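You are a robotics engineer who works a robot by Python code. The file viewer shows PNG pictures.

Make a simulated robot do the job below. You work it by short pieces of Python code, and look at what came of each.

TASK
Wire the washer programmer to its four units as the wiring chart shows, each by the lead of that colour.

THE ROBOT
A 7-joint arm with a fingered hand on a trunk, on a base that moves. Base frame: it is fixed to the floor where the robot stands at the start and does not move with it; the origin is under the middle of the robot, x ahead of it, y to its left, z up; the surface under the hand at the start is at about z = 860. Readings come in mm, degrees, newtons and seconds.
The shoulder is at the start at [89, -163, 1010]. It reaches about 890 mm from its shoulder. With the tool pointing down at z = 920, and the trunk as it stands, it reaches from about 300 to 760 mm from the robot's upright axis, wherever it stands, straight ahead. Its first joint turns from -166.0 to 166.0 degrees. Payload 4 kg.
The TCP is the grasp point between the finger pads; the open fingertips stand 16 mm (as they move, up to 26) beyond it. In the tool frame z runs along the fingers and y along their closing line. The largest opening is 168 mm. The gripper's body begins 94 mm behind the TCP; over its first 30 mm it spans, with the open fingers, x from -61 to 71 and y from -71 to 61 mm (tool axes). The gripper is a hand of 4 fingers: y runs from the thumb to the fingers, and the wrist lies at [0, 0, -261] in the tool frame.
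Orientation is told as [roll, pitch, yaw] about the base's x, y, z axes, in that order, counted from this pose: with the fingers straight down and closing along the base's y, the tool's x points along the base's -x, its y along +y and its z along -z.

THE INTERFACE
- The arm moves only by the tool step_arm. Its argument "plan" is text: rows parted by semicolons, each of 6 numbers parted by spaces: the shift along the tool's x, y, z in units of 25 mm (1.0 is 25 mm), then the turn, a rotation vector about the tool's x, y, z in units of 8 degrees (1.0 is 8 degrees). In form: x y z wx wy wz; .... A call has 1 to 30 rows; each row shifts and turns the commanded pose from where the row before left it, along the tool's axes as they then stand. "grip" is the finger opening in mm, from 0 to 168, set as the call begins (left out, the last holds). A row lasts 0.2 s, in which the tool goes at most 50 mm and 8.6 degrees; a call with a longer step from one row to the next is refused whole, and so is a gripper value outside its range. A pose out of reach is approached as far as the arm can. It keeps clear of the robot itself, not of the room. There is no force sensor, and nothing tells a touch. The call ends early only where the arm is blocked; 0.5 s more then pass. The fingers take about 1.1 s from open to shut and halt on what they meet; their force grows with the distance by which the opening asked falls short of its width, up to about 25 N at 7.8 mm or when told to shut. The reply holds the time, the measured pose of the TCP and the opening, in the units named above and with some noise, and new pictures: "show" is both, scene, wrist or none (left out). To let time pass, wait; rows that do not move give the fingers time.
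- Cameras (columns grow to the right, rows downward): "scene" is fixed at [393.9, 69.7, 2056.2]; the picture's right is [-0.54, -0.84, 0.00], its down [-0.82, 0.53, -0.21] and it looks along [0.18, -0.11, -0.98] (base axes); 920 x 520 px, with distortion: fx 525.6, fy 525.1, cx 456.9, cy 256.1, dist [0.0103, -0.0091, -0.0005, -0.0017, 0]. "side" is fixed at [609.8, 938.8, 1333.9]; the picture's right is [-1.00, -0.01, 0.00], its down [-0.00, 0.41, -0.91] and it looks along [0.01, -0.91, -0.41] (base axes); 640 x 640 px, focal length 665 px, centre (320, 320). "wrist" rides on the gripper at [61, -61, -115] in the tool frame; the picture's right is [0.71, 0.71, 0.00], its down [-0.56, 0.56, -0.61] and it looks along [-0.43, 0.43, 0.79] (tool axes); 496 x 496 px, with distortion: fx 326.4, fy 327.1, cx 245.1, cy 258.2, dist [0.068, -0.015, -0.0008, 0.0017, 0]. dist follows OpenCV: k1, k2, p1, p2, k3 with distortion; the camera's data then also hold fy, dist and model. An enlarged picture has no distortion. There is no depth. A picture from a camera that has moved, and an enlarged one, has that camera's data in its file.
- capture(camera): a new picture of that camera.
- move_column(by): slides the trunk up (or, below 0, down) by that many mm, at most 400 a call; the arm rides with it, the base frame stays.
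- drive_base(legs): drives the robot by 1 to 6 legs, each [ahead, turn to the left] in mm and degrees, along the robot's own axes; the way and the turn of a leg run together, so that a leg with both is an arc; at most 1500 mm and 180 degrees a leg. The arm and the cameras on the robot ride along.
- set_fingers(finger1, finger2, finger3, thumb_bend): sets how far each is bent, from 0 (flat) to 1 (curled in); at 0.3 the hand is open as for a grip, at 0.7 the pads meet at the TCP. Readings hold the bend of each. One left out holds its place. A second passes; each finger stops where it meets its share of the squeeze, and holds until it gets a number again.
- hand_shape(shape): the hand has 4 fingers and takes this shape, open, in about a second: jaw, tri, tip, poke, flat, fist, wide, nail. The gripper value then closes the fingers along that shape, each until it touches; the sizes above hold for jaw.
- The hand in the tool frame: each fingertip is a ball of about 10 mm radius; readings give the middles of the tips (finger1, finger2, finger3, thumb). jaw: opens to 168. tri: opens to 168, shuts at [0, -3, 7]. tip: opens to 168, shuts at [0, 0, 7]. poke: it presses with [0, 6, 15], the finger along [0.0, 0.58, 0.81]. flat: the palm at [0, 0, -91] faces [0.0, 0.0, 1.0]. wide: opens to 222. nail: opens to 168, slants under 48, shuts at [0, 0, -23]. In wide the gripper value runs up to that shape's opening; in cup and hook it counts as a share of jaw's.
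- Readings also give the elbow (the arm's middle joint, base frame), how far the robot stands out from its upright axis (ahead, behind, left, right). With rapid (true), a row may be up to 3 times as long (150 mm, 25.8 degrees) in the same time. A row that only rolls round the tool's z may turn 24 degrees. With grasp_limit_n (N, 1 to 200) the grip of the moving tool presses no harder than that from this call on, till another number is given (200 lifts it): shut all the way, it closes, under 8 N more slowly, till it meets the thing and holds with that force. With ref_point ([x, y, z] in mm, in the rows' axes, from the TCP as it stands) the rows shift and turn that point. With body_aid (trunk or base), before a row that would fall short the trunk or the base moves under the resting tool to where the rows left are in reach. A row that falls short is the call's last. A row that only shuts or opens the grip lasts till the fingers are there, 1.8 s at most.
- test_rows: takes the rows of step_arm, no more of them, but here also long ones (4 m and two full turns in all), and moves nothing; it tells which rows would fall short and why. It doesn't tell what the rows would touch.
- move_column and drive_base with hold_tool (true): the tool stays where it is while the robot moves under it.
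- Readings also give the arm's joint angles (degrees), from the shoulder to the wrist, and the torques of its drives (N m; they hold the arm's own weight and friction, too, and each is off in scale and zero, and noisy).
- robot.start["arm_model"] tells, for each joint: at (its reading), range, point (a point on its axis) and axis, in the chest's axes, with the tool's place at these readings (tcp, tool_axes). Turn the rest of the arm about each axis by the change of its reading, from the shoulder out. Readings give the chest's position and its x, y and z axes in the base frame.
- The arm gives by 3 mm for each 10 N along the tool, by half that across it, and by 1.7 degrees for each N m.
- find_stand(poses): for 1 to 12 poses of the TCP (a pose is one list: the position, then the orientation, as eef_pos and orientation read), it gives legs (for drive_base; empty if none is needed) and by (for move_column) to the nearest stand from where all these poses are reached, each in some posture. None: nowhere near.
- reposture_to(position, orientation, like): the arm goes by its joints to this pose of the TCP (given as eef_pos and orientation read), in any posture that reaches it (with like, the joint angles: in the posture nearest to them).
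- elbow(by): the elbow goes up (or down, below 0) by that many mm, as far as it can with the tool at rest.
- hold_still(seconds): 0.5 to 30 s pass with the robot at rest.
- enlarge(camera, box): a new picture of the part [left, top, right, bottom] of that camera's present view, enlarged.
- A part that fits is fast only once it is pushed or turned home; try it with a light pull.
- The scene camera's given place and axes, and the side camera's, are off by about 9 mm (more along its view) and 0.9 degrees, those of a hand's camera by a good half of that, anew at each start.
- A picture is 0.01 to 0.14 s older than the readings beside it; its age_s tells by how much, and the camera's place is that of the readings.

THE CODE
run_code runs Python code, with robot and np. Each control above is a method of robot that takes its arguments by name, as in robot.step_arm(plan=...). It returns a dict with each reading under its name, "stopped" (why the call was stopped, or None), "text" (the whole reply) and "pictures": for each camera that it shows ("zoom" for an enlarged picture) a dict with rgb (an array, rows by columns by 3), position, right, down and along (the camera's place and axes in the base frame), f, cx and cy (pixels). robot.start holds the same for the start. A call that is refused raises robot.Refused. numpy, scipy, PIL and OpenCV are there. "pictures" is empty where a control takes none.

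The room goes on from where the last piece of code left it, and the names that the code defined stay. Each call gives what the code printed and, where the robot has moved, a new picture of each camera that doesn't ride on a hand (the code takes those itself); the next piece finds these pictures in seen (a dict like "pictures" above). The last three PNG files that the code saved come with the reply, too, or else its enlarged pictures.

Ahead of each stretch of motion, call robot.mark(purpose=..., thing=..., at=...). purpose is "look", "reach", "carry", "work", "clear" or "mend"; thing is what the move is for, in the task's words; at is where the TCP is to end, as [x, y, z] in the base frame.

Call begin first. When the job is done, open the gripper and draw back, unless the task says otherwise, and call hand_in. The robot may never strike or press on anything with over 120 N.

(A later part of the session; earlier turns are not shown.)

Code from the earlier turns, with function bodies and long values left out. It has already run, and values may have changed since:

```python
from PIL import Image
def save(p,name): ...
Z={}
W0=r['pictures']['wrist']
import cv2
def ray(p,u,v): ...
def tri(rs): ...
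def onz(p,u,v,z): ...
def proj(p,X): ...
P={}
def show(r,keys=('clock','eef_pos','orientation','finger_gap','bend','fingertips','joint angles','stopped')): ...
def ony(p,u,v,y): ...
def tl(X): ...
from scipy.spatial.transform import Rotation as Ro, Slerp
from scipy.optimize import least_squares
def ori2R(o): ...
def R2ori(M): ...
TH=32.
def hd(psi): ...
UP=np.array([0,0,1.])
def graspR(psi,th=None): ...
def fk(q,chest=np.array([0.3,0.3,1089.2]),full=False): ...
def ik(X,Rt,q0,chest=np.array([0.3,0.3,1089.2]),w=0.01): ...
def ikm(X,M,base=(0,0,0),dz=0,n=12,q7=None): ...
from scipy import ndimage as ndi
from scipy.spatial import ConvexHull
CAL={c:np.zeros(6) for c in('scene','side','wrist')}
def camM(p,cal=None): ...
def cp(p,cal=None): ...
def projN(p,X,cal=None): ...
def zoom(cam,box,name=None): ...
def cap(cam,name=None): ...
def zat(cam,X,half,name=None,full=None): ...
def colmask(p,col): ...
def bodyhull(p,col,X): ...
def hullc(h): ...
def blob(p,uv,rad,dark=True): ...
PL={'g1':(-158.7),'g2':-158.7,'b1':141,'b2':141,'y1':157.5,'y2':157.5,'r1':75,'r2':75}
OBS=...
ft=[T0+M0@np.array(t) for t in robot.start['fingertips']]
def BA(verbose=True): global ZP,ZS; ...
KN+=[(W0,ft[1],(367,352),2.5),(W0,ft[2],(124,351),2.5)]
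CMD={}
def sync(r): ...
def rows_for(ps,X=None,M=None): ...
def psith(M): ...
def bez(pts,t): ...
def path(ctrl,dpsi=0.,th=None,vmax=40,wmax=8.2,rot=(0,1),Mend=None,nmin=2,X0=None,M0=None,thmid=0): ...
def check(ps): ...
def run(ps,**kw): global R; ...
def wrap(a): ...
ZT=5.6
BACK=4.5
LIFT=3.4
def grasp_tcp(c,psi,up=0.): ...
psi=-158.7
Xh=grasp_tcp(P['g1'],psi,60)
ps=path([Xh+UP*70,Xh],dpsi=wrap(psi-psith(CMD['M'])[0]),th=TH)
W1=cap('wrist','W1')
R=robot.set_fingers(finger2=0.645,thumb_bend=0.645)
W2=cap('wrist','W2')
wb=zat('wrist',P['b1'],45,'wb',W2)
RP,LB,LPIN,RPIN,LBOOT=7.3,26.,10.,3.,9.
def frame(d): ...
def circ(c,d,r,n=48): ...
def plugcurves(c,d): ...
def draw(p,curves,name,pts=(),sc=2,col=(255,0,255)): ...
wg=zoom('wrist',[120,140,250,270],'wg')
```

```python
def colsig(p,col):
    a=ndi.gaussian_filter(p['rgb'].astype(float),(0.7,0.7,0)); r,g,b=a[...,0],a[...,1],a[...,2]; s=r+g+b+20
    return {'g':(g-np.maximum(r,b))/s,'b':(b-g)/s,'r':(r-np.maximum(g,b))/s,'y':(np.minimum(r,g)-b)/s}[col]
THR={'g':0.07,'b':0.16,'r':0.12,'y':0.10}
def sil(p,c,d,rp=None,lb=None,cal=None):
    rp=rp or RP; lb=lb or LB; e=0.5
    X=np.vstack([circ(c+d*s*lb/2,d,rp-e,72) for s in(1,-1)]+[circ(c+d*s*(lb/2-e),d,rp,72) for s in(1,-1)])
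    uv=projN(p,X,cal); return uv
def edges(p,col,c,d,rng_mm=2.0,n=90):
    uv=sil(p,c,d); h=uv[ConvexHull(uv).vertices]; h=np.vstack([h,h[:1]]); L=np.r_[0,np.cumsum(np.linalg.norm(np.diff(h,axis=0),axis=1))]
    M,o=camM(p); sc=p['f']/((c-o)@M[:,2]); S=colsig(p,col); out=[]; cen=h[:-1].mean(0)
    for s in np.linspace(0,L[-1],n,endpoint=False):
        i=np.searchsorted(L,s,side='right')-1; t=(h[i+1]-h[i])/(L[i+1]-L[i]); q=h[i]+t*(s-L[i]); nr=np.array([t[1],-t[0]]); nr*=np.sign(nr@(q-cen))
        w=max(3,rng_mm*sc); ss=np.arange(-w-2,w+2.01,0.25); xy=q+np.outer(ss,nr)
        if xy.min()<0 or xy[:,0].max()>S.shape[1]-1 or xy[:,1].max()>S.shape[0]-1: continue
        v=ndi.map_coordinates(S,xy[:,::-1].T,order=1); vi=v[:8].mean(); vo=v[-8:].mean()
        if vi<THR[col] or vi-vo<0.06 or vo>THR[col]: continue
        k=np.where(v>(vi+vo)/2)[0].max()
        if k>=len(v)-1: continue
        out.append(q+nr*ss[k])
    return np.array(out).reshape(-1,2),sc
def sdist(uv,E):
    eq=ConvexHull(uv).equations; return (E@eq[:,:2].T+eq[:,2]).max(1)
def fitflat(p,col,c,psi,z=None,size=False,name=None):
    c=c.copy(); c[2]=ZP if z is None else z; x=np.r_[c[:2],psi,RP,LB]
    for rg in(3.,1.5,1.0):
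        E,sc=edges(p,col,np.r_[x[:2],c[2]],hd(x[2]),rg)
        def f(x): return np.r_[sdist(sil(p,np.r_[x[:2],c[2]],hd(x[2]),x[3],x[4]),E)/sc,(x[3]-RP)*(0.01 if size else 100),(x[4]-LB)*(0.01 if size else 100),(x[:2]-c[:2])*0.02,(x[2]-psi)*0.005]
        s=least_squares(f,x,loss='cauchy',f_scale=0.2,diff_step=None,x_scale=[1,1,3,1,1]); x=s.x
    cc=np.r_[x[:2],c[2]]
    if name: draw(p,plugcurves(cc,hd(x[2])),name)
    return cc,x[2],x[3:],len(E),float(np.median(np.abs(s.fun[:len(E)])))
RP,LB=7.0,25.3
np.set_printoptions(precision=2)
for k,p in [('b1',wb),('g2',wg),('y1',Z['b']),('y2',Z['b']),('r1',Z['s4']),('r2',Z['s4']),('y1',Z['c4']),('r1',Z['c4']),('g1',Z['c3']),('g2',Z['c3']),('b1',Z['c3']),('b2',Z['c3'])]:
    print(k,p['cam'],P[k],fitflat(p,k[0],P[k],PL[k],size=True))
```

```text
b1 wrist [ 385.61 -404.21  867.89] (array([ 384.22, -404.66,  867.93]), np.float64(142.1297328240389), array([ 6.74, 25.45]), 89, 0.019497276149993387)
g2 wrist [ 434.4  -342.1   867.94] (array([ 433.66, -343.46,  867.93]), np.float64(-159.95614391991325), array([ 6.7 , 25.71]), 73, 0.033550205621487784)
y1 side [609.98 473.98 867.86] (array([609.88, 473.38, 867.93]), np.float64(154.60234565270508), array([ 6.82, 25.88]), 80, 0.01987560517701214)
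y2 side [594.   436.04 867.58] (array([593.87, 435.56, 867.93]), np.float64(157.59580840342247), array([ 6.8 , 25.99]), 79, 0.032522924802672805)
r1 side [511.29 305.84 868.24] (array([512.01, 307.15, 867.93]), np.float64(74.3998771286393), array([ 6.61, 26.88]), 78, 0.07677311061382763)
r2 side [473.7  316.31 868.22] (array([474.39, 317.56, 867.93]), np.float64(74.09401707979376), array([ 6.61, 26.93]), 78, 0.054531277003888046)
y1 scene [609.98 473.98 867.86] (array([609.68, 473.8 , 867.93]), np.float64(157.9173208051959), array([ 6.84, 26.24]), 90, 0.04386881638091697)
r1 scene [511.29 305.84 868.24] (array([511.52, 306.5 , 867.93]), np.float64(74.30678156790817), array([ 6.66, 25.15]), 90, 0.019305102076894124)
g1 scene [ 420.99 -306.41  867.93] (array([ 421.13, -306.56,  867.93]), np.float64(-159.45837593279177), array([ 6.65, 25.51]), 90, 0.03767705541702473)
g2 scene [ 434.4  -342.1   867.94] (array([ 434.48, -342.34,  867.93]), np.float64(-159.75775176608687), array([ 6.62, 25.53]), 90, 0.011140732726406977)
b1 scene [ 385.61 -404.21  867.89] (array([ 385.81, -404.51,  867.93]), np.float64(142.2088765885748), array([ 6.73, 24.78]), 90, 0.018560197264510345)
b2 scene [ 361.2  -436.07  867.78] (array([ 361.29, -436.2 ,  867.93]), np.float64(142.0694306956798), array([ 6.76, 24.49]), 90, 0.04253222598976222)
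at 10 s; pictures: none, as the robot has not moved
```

```python
RP,LB=6.75,25.6; RPIN=2.7
PL.update(g1=-159.5,g2=-159.8,b1=142.2,b2=142.1,y1=157.5,y2=157.6,r1=74.3,r2=74.2)
def addfit(p,k,sig_mm=0.3,name=None):
    cc,ps_,_,n,e=fitflat(p,k[0],P[k],PL[k],name=name); M,o=camM(p); sc=p['f']/((cc-o)@M[:,2])
    OBS.append((p,k,projN(p,cc)[0],sig_mm*sc)); print(k,p['cam'],cc,round(ps_,1),n,round(e,3))
OBS=[o for o in OBS if not(o[1][0] in 'gbyr' and o[0]['cam']!='wrist')]
for k,ns in dict(g1=('c3','s3'),g2=('c3','s3'),b1=('c3','s3'),b2=('c3','s3'),y1=('c4','b'),y2=('c4','b'),r1=('c4','s4'),r2=('c4','s4')).items():
    for n in ns: addfit(Z[n],k,0.4)
addfit(wb,'b1'); addfit(wg,'g2')
for k in['g1','g2','b1','b2']: addfit(W1,k,0.5)
BA()
psi=PL['g1']; Xg=grasp_tcp(P['g1'],psi); print(Xg,CMD['X'])
ps=path([grasp_tcp(P['g1'],psi,14)],dpsi=wrap(psi-psith(CMD['M'])[0]),vmax=25); print(len(ps),check(ps))
```

```text
g1 scene [ 421.13 -306.58  867.93] -159.4 90 0.094
g1 side [ 420.98 -306.35  867.93] -159.4 72 0.114
g2 scene [ 434.49 -342.33  867.93] -159.9 90 0.122
g2 side [ 434.31 -341.81  867.93] -160.2 69 0.118
b1 scene [ 385.53 -404.29  867.93] 142.2 85 0.009
b1 side [ 384.81 -404.39  867.93] 142.3 72 0.117
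b2 scene [ 360.99 -435.97  867.93] 142.2 85 0.013
b2 side [ 360.43 -435.49  867.93] 144.5 73 0.112
y1 scene [609.52 473.91 867.93] 158.1 90 0.071
y1 side [609.99 473.32 867.93] 154.7 80 0.08
y2 scene [593.53 435.2  867.93] 157.5 90 0.057
y2 side [593.97 435.5  867.93] 157.6 76 0.05
r1 scene [511.49 306.35 867.93] 74.3 90 0.098
r1 side [511.95 307.19 867.93] 74.4 79 0.132
r2 scene [473.82 316.74 867.93] 73.8 90 0.101
r2 side [474.35 317.6  867.93] 74.1 78 0.135
b1 wrist [ 384.22 -404.67  867.93] 142.1 90 0.029
g2 wrist [ 433.62 -343.46  867.93] -159.9 76 0.061
g1 wrist [ 423.65 -306.17  867.93] -158.9 90 0.416
g2 wrist [ 436.64 -342.45  867.93] -160.8 90 0.395
b1 wrist [ 385.9  -404.89  867.93] 141.5 90 0.014
b2 wrist [ 361.22 -436.67  867.93] 142.8 90 0.18
scene [0.44, 0.02, 0.05] [-0.05 -3.34  9.17]
side [0.21, -0.2, 0.8] [-0.14  0.44  5.4 ]
wrist [0.06, -0.39, 0.04] [ 1.   -8.53  2.96]
A [762.1   -9.69 900.82] [1.77 1.84 1.48]
B [753.08 -50.49 900.83] [1.7  1.78 1.48]
C [744.12 -91.29 900.86] [1.65 1.73 1.48]
D [ 735.2  -132.12  900.83] [1.59 1.68 1.48]
E [ 726.19 -172.85  900.86] [1.55 1.65 1.48]
F [ 717.31 -213.95  900.81] [1.51 1.63 1.48]
GET [ 654.24 -501.17  900.82] [1.43 1.79 1.48]
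POM [ 686.3  -355.1   900.84] [1.41 1.61 1.47]
SER [793.03 131.14 900.81] [2.01 2.08 1.48]
VAL [825.02 276.73 900.8 ] [2.3  2.43 1.48]
b1 [ 384.29 -407.41  868.72] [0.85 1.34 0.91]
b2 [ 359.73 -439.26  868.59] [0.86 1.37 0.93]
g1 [ 420.82 -309.18  868.78] [0.9  1.27 0.93]
g2 [ 434.1  -345.33  868.67] [0.87 1.24 0.94]
r1 [512.33 303.01 868.66] [1.96 2.1  0.95]
r2 [474.77 313.46 868.69] [1.96 2.09 0.95]
y1 [610.45 469.29 868.72] [2.4  2.67 0.97]
y2 [594.43 431.05 868.59] [2.3  2.54 0.97]
zplug 868.7 0.9 zsock 900.8 rms 0.57
  out wrist g1 [ 0.64 -1.14]
[ 427.82 -306.57  876.93] [ 427.94 -303.69  936.08]
3 every row is in reach
fingertips at the last pose, as now bent (base frame): [[471.0, -290.0, 923.0], [414.0, -283.0, 885.0], [457.0, -295.0, 902.0], [432.0, -328.0, 886.0]]
at 10 s; pictures: scene, side
```

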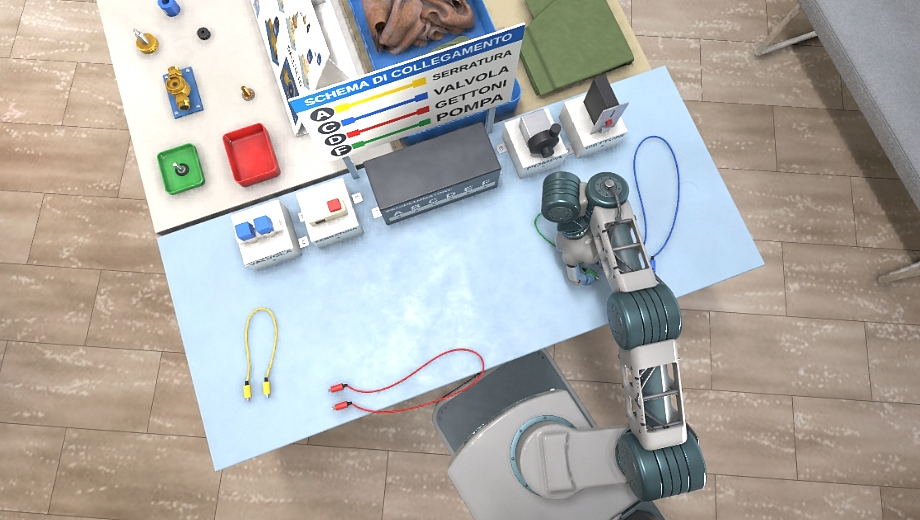

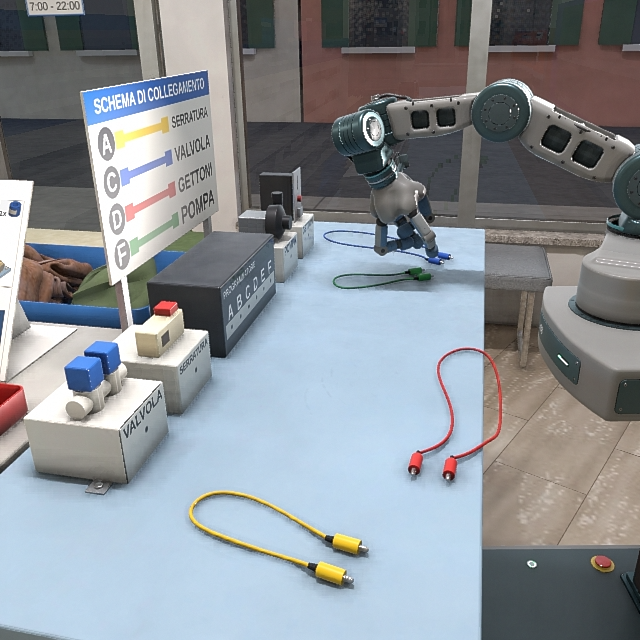

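```python
def ball(p,X,r=10):
    M,o=camM(p); d=X-o; d/=np.linalg.norm(d); return circ(X,d,r)
def tipsW(r): return [np.array(r['eef_pos'])+ori2R(r['orientation'])@np.array(t) for t in r['fingertips']]
draw(W0,[ball(W0,X) for X in ft],'o1',pts=ft)
wq=zoom('wrist',[130,170,330,370]); tw=tipsW(R)
draw(wq,[ball(wq,X) for X in tw],'o2',pts=tw)
draw(Z['sz'],[ball(Z['sz'],X) for X in tw]+plugcurves(P['g1'],hd(PL['g1'])),'o3',pts=tw)
```

```text
at 10 s; pictures: o1.png, o2.png, o3.png
```

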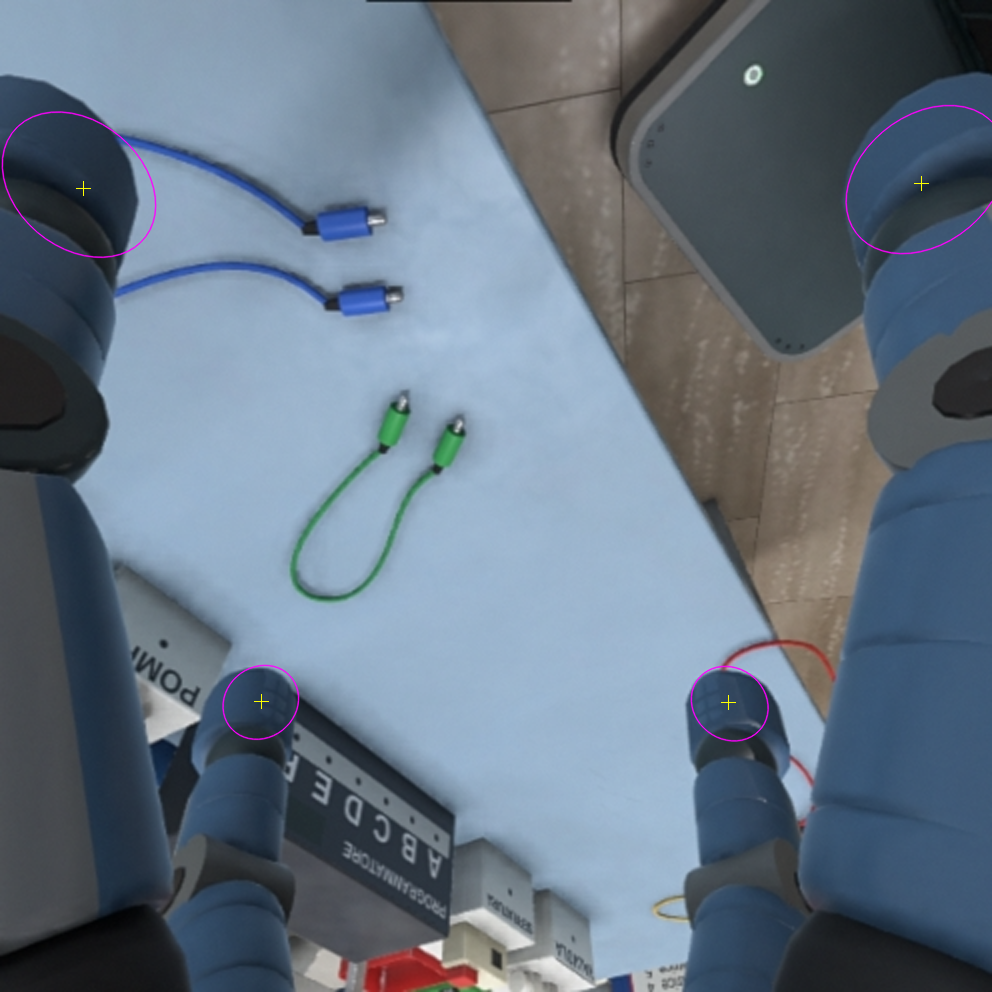

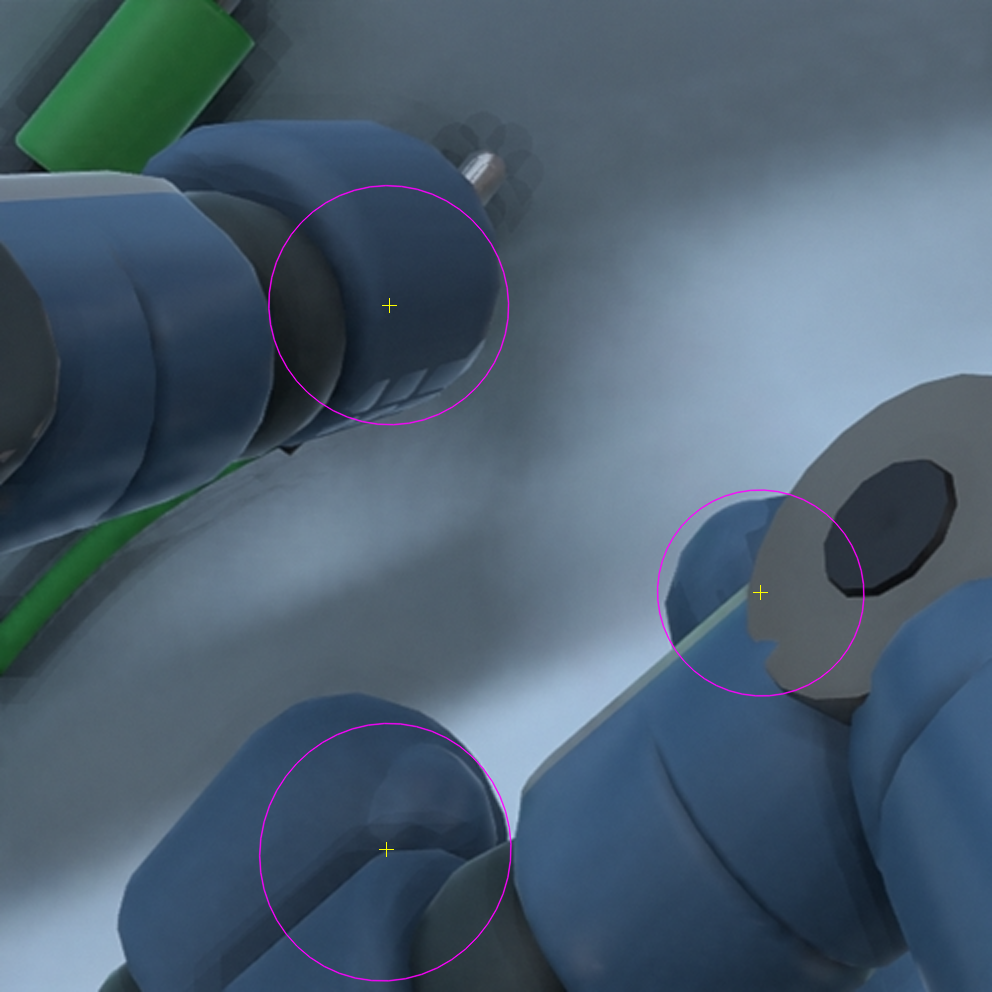

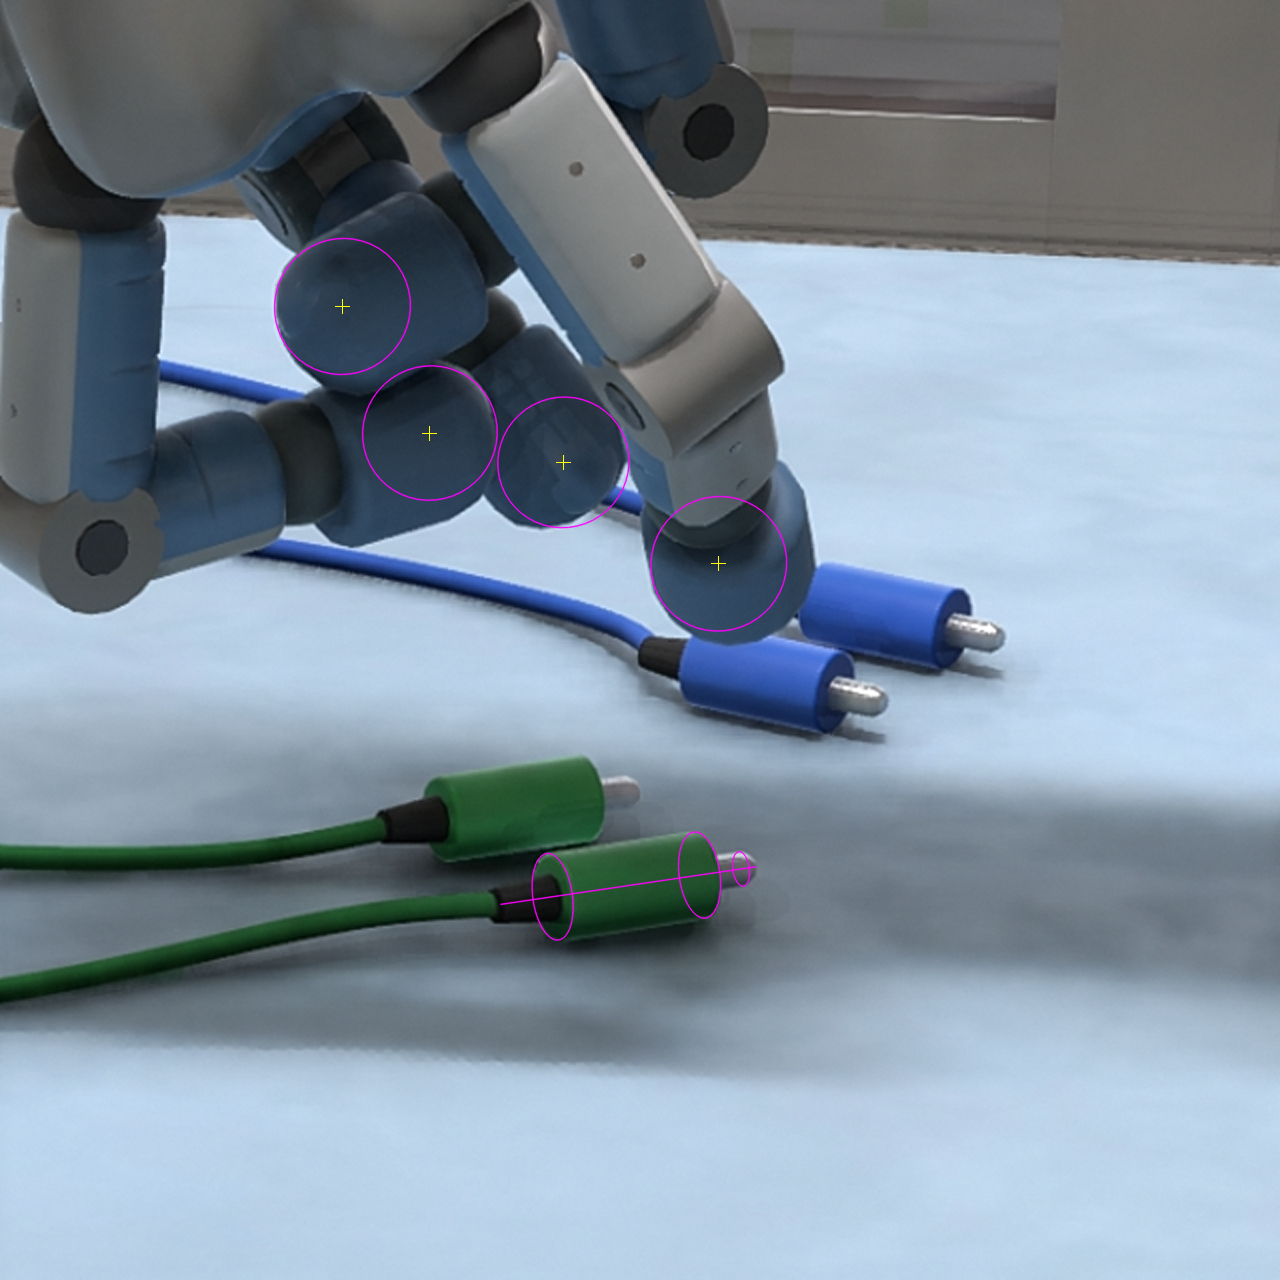

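```python
OBS=[o for o in OBS if not(o[0] is W1 and o[1] in('g1','g2'))]
OBS+=[(W1,'g1',np.array([282.6,169.0]),0.6),(W1,'g2',np.array([253.0,155.8]),0.6)]
BA(False); print(CAL['wrist'][3:],P['g1'],ZP)
def left(psi): return hd(psi+90)
psi=PL['g1']; off=-left(psi)*2.0
err=np.array(R['eef_pos'])-CMD['X']
ps=path([grasp_tcp(P['g1'],psi,12)+off-err],dpsi=wrap(psi-psith(CMD['M'])[0]),vmax=25); run(ps)
W3=cap('wrist'); wq=zoom('wrist',[150,150,330,330]); tw=tipsW(R); print(R['fingertips'],tw)
draw(wq,[ball(wq,X) for X in tw[1::2]]+plugcurves(P['g1'],hd(psi))+plugcurves(P['g2'],hd(psi)),'o2',pts=tw[1::2])
sz=zat('side',P['g1']+UP*20,50)
draw(sz,[ball(sz,X) for X in tw]+plugcurves(P['g1'],hd(PL['g1'])),'o3',pts=tw)
```

```text
[ 1.41 -7.8   5.06] [ 419.95 -308.08  868.62] 868.6013998428467
t 11.2 pos [426.1, -301.1, 886.9] err [-1.19, 1.78, -0.75] [-0.15, 0.16, 0.15] q [119.5, -98.0, 68.6, 41.5, -77.1, 111.6, -51.1] stopped None
[[-23.0, 0.5, -52.0], [-0.4, 22.5, 7.2], [-21.4, 0.8, -25.8], [0.2, -21.5, 6.1]] [array([ 470.05, -283.95,  918.65]), array([ 414.89, -281.29,  880.56]), array([ 455.62, -289.1 ,  897.33]), array([ 430.49, -322.43,  881.88])]
at 11 s; pictures: scene, side, o2.png, o3.png
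```

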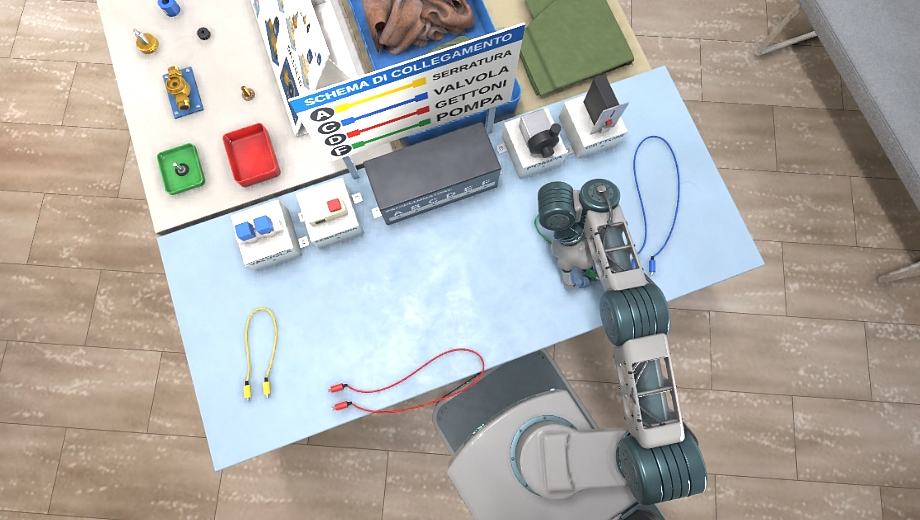

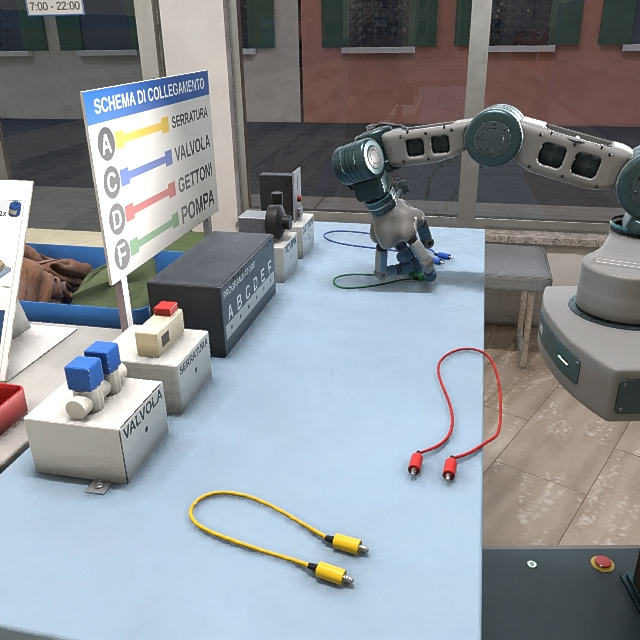

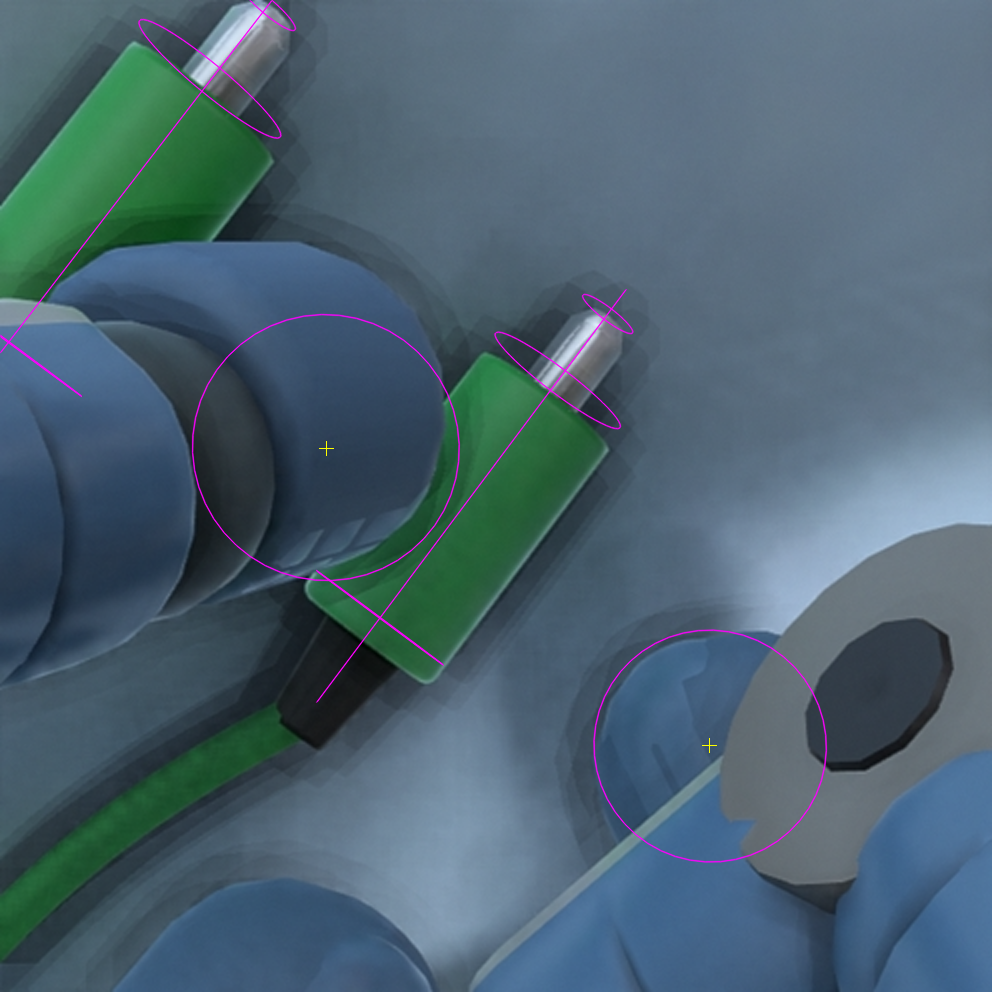

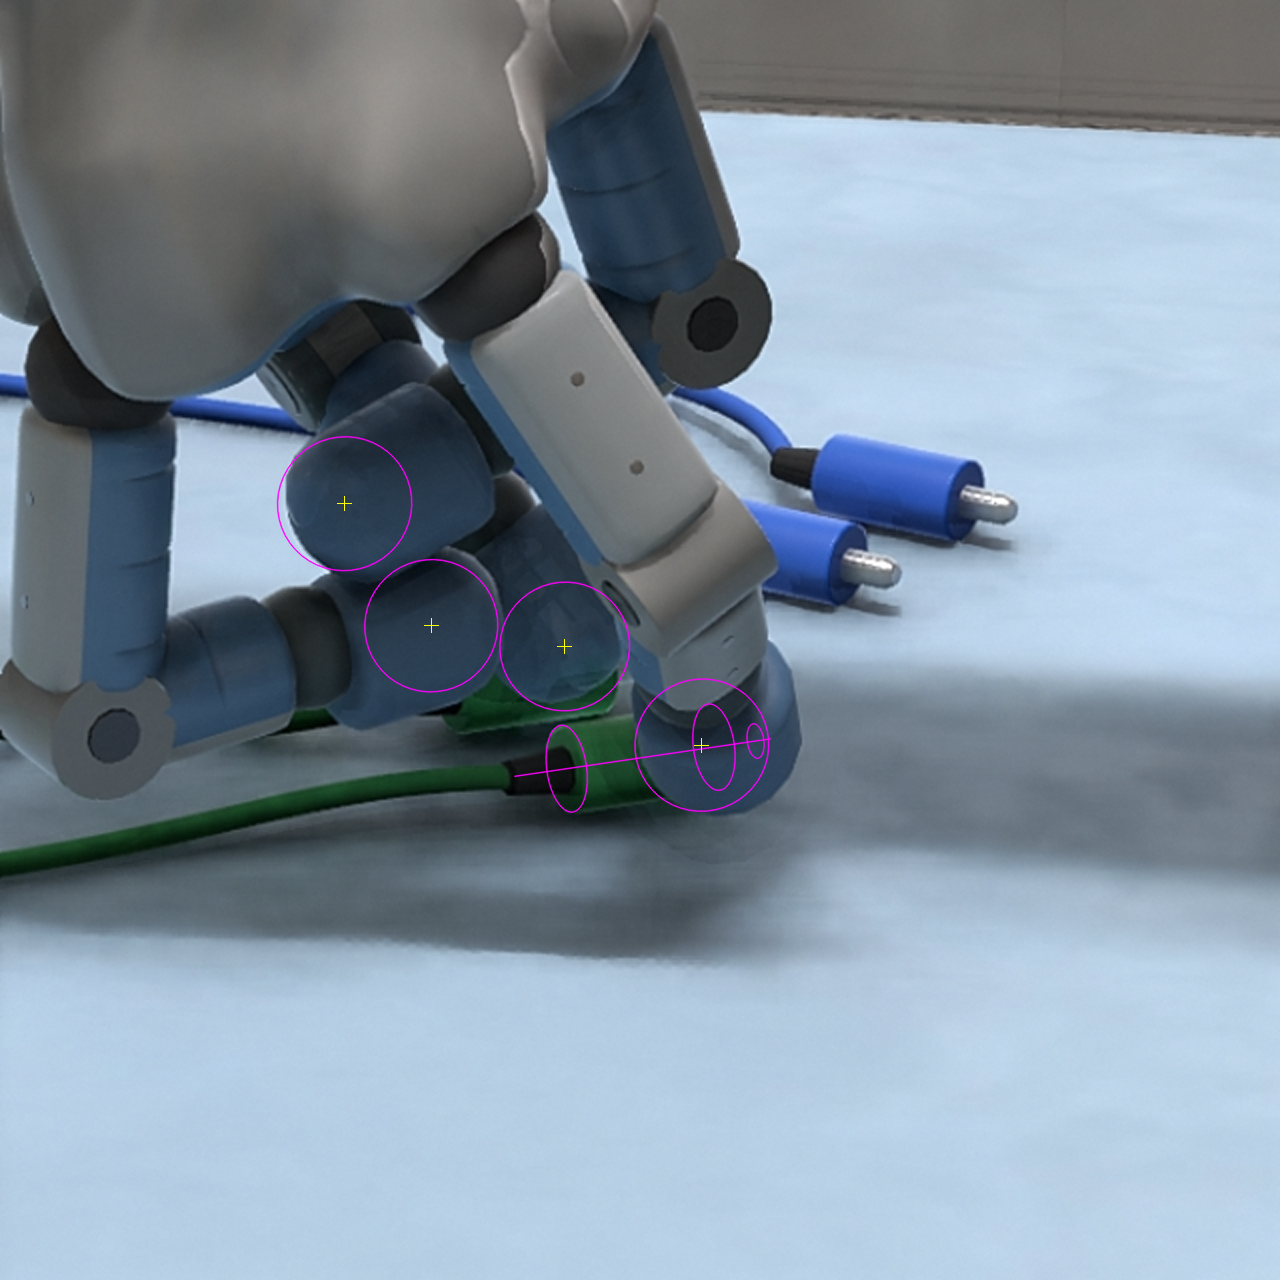

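```python
wq=zoom('wrist',[130,130,290,290])
a=fitflat(wq,'g',P['g1'],PL['g1'],size=True); b=fitflat(wq,'g',P['g2'],PL['g2'],size=True); print(a,b,np.linalg.norm(a[0]-b[0]),np.linalg.norm(P['g1']-P['g2']))
a=fitflat(wq,'g',P['g1'],PL['g1']); b=fitflat(wq,'g',P['g2'],PL['g2']); print(a,b,np.linalg.norm(a[0]-b[0]))
tw=tipsW(R); mid=(tw[1]+tw[3])/2; d=mid-a[0]; print('pinch mid rel plug: along',d@hd(a[1]),'left',d@left(a[1]),'up',d[2])
print(camM(wq)[1])
```

```text
(array([ 421.94, -307.24,  868.6 ]), np.float64(-159.55548996030214), array([ 6.65, 25.85]), 71, 0.06704687732411875) (array([ 434.03, -343.28,  868.6 ]), np.float64(-160.02153927744192), array([ 6.68, 23.92]), 58, 0.02610085328680082) 38.01593137128297 38.279143066751594
(array([ 421.94, -307.35,  868.6 ]), np.float64(-159.74995802464812), array([ 6.75, 25.6 ]), 71, 0.07804622714784971) (array([ 434.83, -342.94,  868.6 ]), np.float64(-159.7980050145899), array([ 6.75, 25.6 ]), 54, 0.034863646855364305) 37.84636460513419
pinch mid rel plug: along -2.601306447853527 left -4.894464756012302 up 12.617398103020037
[ 451.72 -359.07 1012.86]
at 11 s; pictures: 076_zoom.png
```

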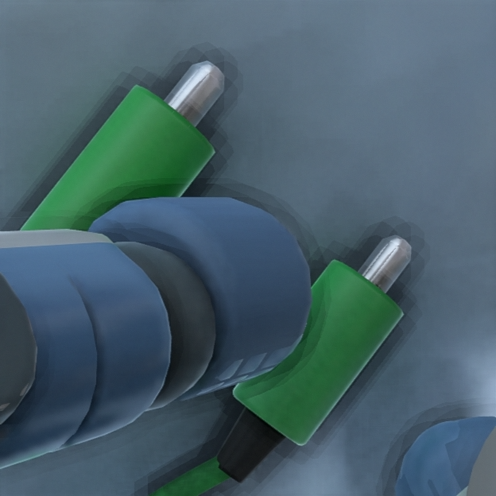

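```python
psi=-159.7
X1=CMD['X']+hd(psi)*(-1.9)+left(psi)*2.9
ps=[(X1-UP*3,CMD['M']),(X1-UP*10.0,CMD['M'])]; run(ps)
def relflat(k,box=[150,150,310,310],name='o2'):
    wq=zoom('wrist',box); a=fitflat(wq,k[0],P[k],PL[k]); tw=tipsW(R); mid=(tw[1]+tw[3])/2; d=mid-a[0]
    print(k,a[0],round(a[1],1),a[3:],'pinch rel: along %.1f left %.1f up %.1f'%(d@hd(a[1]),d@left(a[1]),d[2]),'psi tool',round(psith(ori2R(R['orientation']))[0],1))
    draw(wq,[ball(wq,X) for X in tw[1::2]]+plugcurves(a[0],hd(a[1])),name,pts=tw[1::2]); return a,d
relflat('g1'); print(R['fingertips'],R['joint torques'])
sz=zat('side',P['g1']+UP*20,50,'sz')
```

```text
t 12.0 pos [428.7, -304.6, 878.2] err [-1.37, 0.34, 0.55] [-0.23, 0.13, 0.01] q [118.7, -97.1, 70.5, 39.7, -77.7, 111.6, -50.6] stopped None
g1 [ 421.58 -307.43  868.6 ] -159.7 (90, 0.110658125782561) pinch rel: along -4.2 left -0.7 up 3.9 psi tool -159.5
[[-23.0, 0.5, -52.0], [-0.4, 22.5, 7.2], [-21.4, 0.8, -25.8], [0.2, -21.5, 6.1]] [-0.47, 0.63, -15.62, -4.03, -0.24, 0.68, 0.09]
at 12 s; pictures: scene, side, o2.png, sz.png
```

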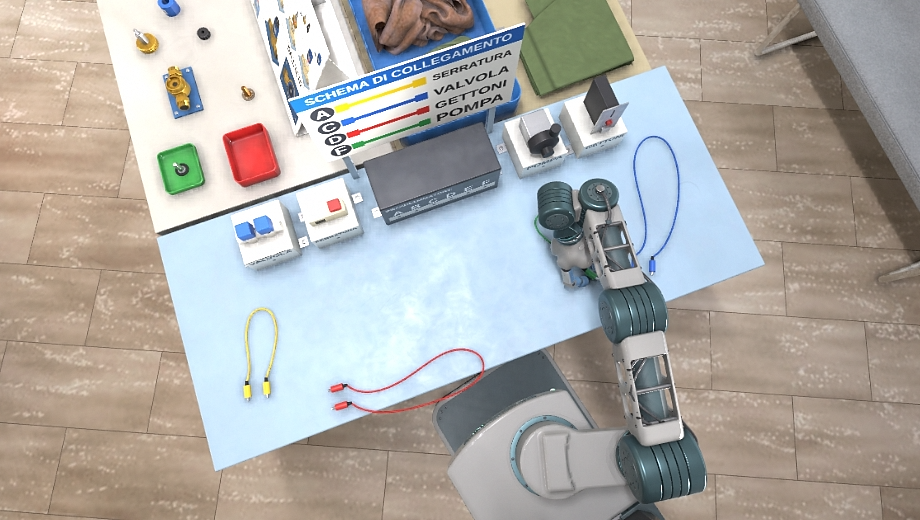

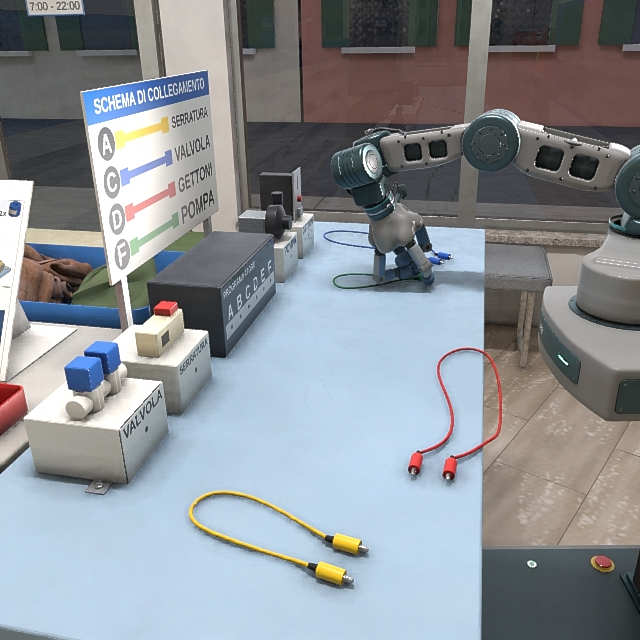

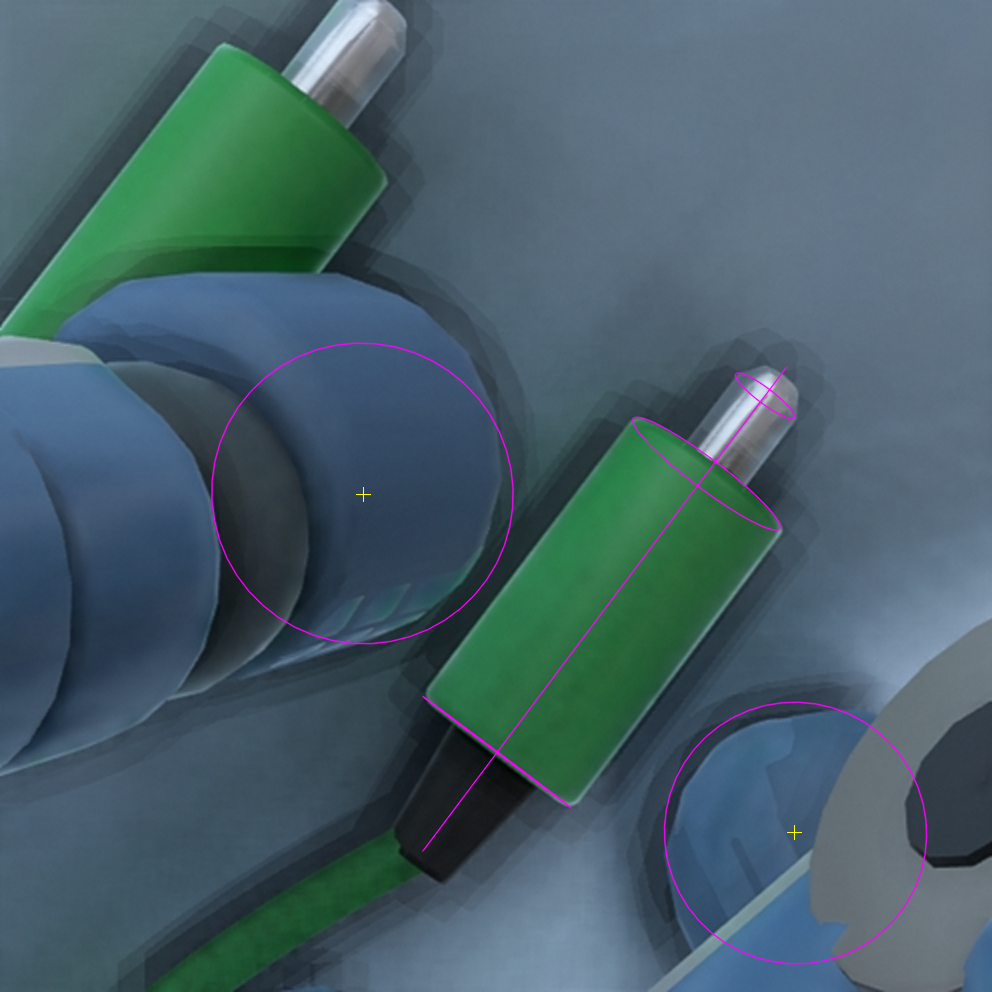

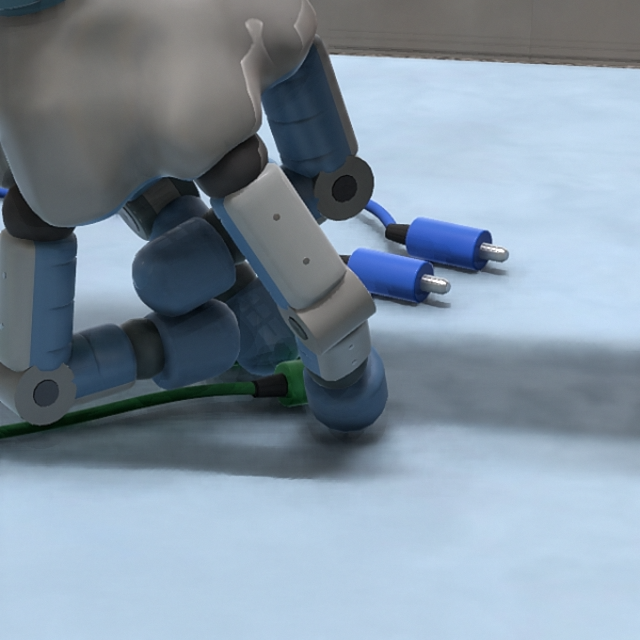

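```python
run([(CMD['X']-UP*1.6,CMD['M'])])
R=robot.set_fingers(finger2=0.7,thumb_bend=0.7); show(R); print(R['joint torques'])
relflat('g1')
sz=zat('side',P['g1']+UP*20,50,'sz')
```

```text
t 12.8 pos [428.2, -305.1, 877.9] err [-1.87, -0.16, 1.85] [-0.3, 0.31, 0.21] q [122.1, -100.6, 72.2, 35.7, -72.1, 112.3, -56.6] stopped None
clock 14.1
eef_pos [428.7, -306.7, 878.7]
orientation [-0.6, 32.2, 20.4]
finger_gap 51.1
bend [1.0, 0.67, 0.73, 0.69]
fingertips [[-23.0, 0.5, -52.0], [-0.4, 17.0, 7.1], [-21.4, 0.8, -25.8], [0.4, -14.1, 7.8]]
joint angles [122.3, -100.7, 72.1, 35.5, -72.2, 112.5, -56.4]
stopped None
[-0.3, -0.64, -14.12, -3.29, -0.21, -0.57, 0.03]
g1 [ 421.85 -307.58  868.6 ] -159.5 (69, 0.08313907826295827) pinch rel: along -2.8 left 0.2 up 3.8 psi tool -159.3
at 14 s; pictures: scene, side, o2.png, sz.png
```

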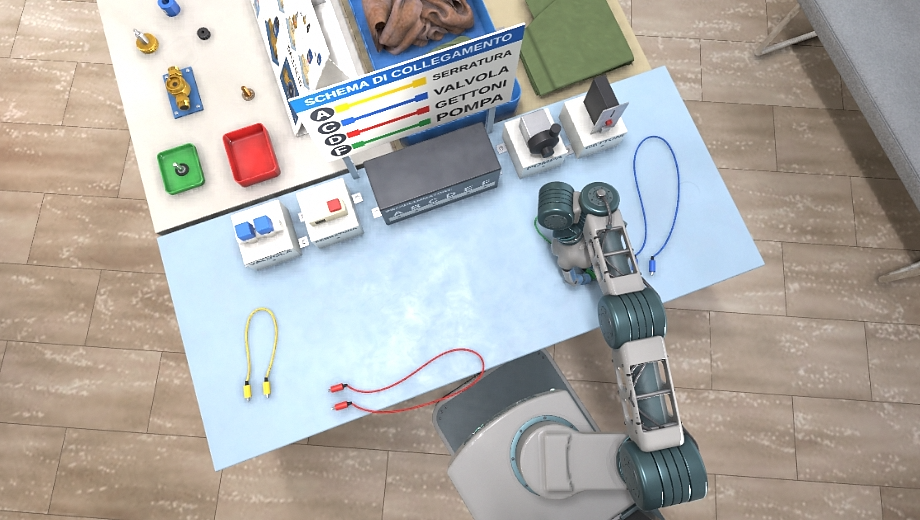

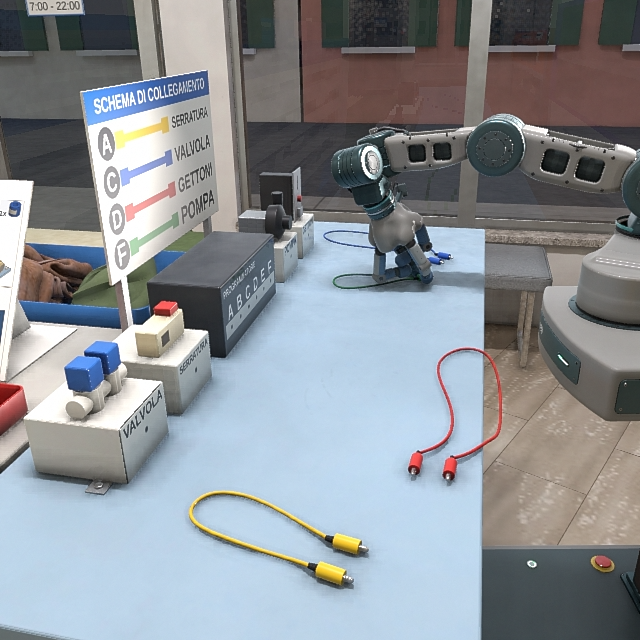

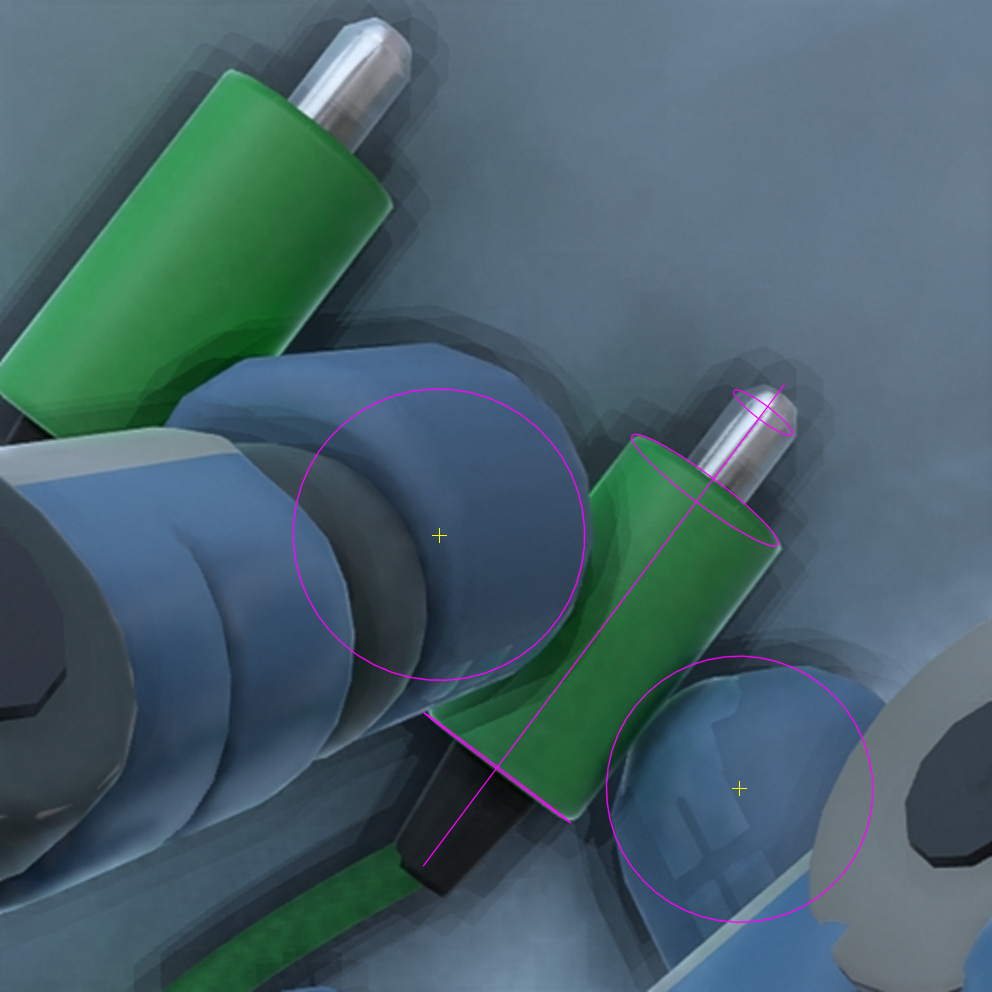

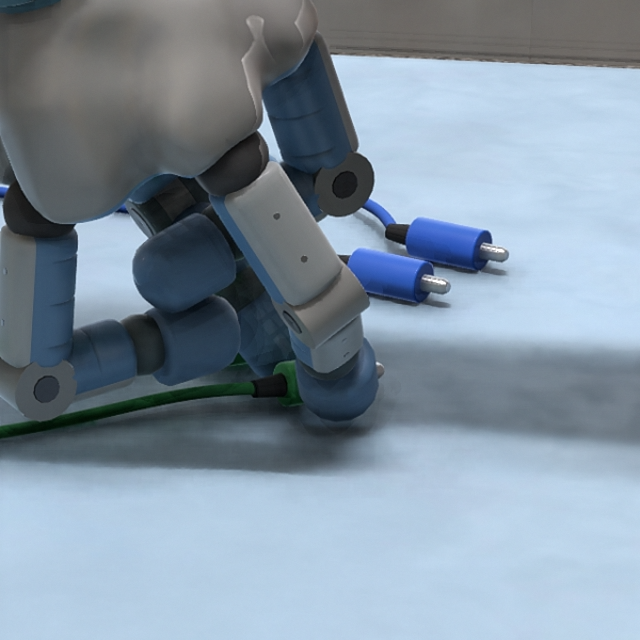

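```python
def pose(r=None):
    r=r or R; return np.array(r['eef_pos'],float),ori2R(r['orientation'])
a,d=relflat('g1'); X,M=pose(); HC=M.T@(a[0]-X); HD=M.T@hd(a[1]); print(HC,HD)
PSI=float(np.degrees(np.arctan2(*(P['VAL']-P['GET'])[[1,0]])))-90; print(PSI)
def ins_tcp(k,gap,M=None):
    M=graspR(PSI) if M is None else M
    return P[k]-hd(PSI)*(LB/2+LPIN+gap)-M@HC
robot.mark(purpose='carry',thing='green lead, first plug to POMPA',at=[float(v) for v in ins_tcp('POM',-LPIN)])
run([(CMD['X']+UP*h,CMD['M']) for h in(6,16,30)]); print(R['fingertips'])
wq=zoom('wrist',[170,160,330,320]); X,M=pose(); draw(wq,plugcurves(X+M@HC,M@HD),'o2')
sz=zat('side',X,50); draw(sz,plugcurves(X+M@HC,M@HD),'o3')
Xe=ins_tcp('POM',18); p0=psith(CMD['M'])[0]; dpsi=(PSI-p0)%360-360
ps=path([CMD['X']+[20,40,35],Xe-hd(PSI)*110+[0,30,20],Xe-hd(PSI)*60,Xe],dpsi=dpsi,th=TH,rot=(0,0.9),wmax=8.4); print(len(ps),dpsi,check(ps))
```

```text
g1 [ 421.84 -307.59  868.6 ] -159.5 (69, 0.07782648557382153) pinch rel: along -2.8 left 0.2 up 3.8 psi tool -159.3
[ 0.32  1.68 12.12] [0.85 0.   0.53]
-12.434343941484855
t 15.1 pos [427.9, -305.1, 906.2] err [-2.17, -0.16, 0.15] [-0.23, 0.13, 0.21] q [121.3, -100.0, 66.3, 40.6, -69.9, 112.4, -58.8] stopped None
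[[-23.0, 0.5, -52.0], [-0.4, 17.0, 7.1], [-21.4, 0.8, -25.8], [0.6, -11.8, 7.7]]
27 -212.93461880113412 every row is in reach
fingertips at the last pose, as now bent (base frame): [[592.0, -331.0, 942.0], [638.0, -359.0, 904.0], [607.0, -335.0, 921.0], [645.0, -331.0, 903.0]]
at 15 s; pictures: scene, side, o2.png, o3.png
```

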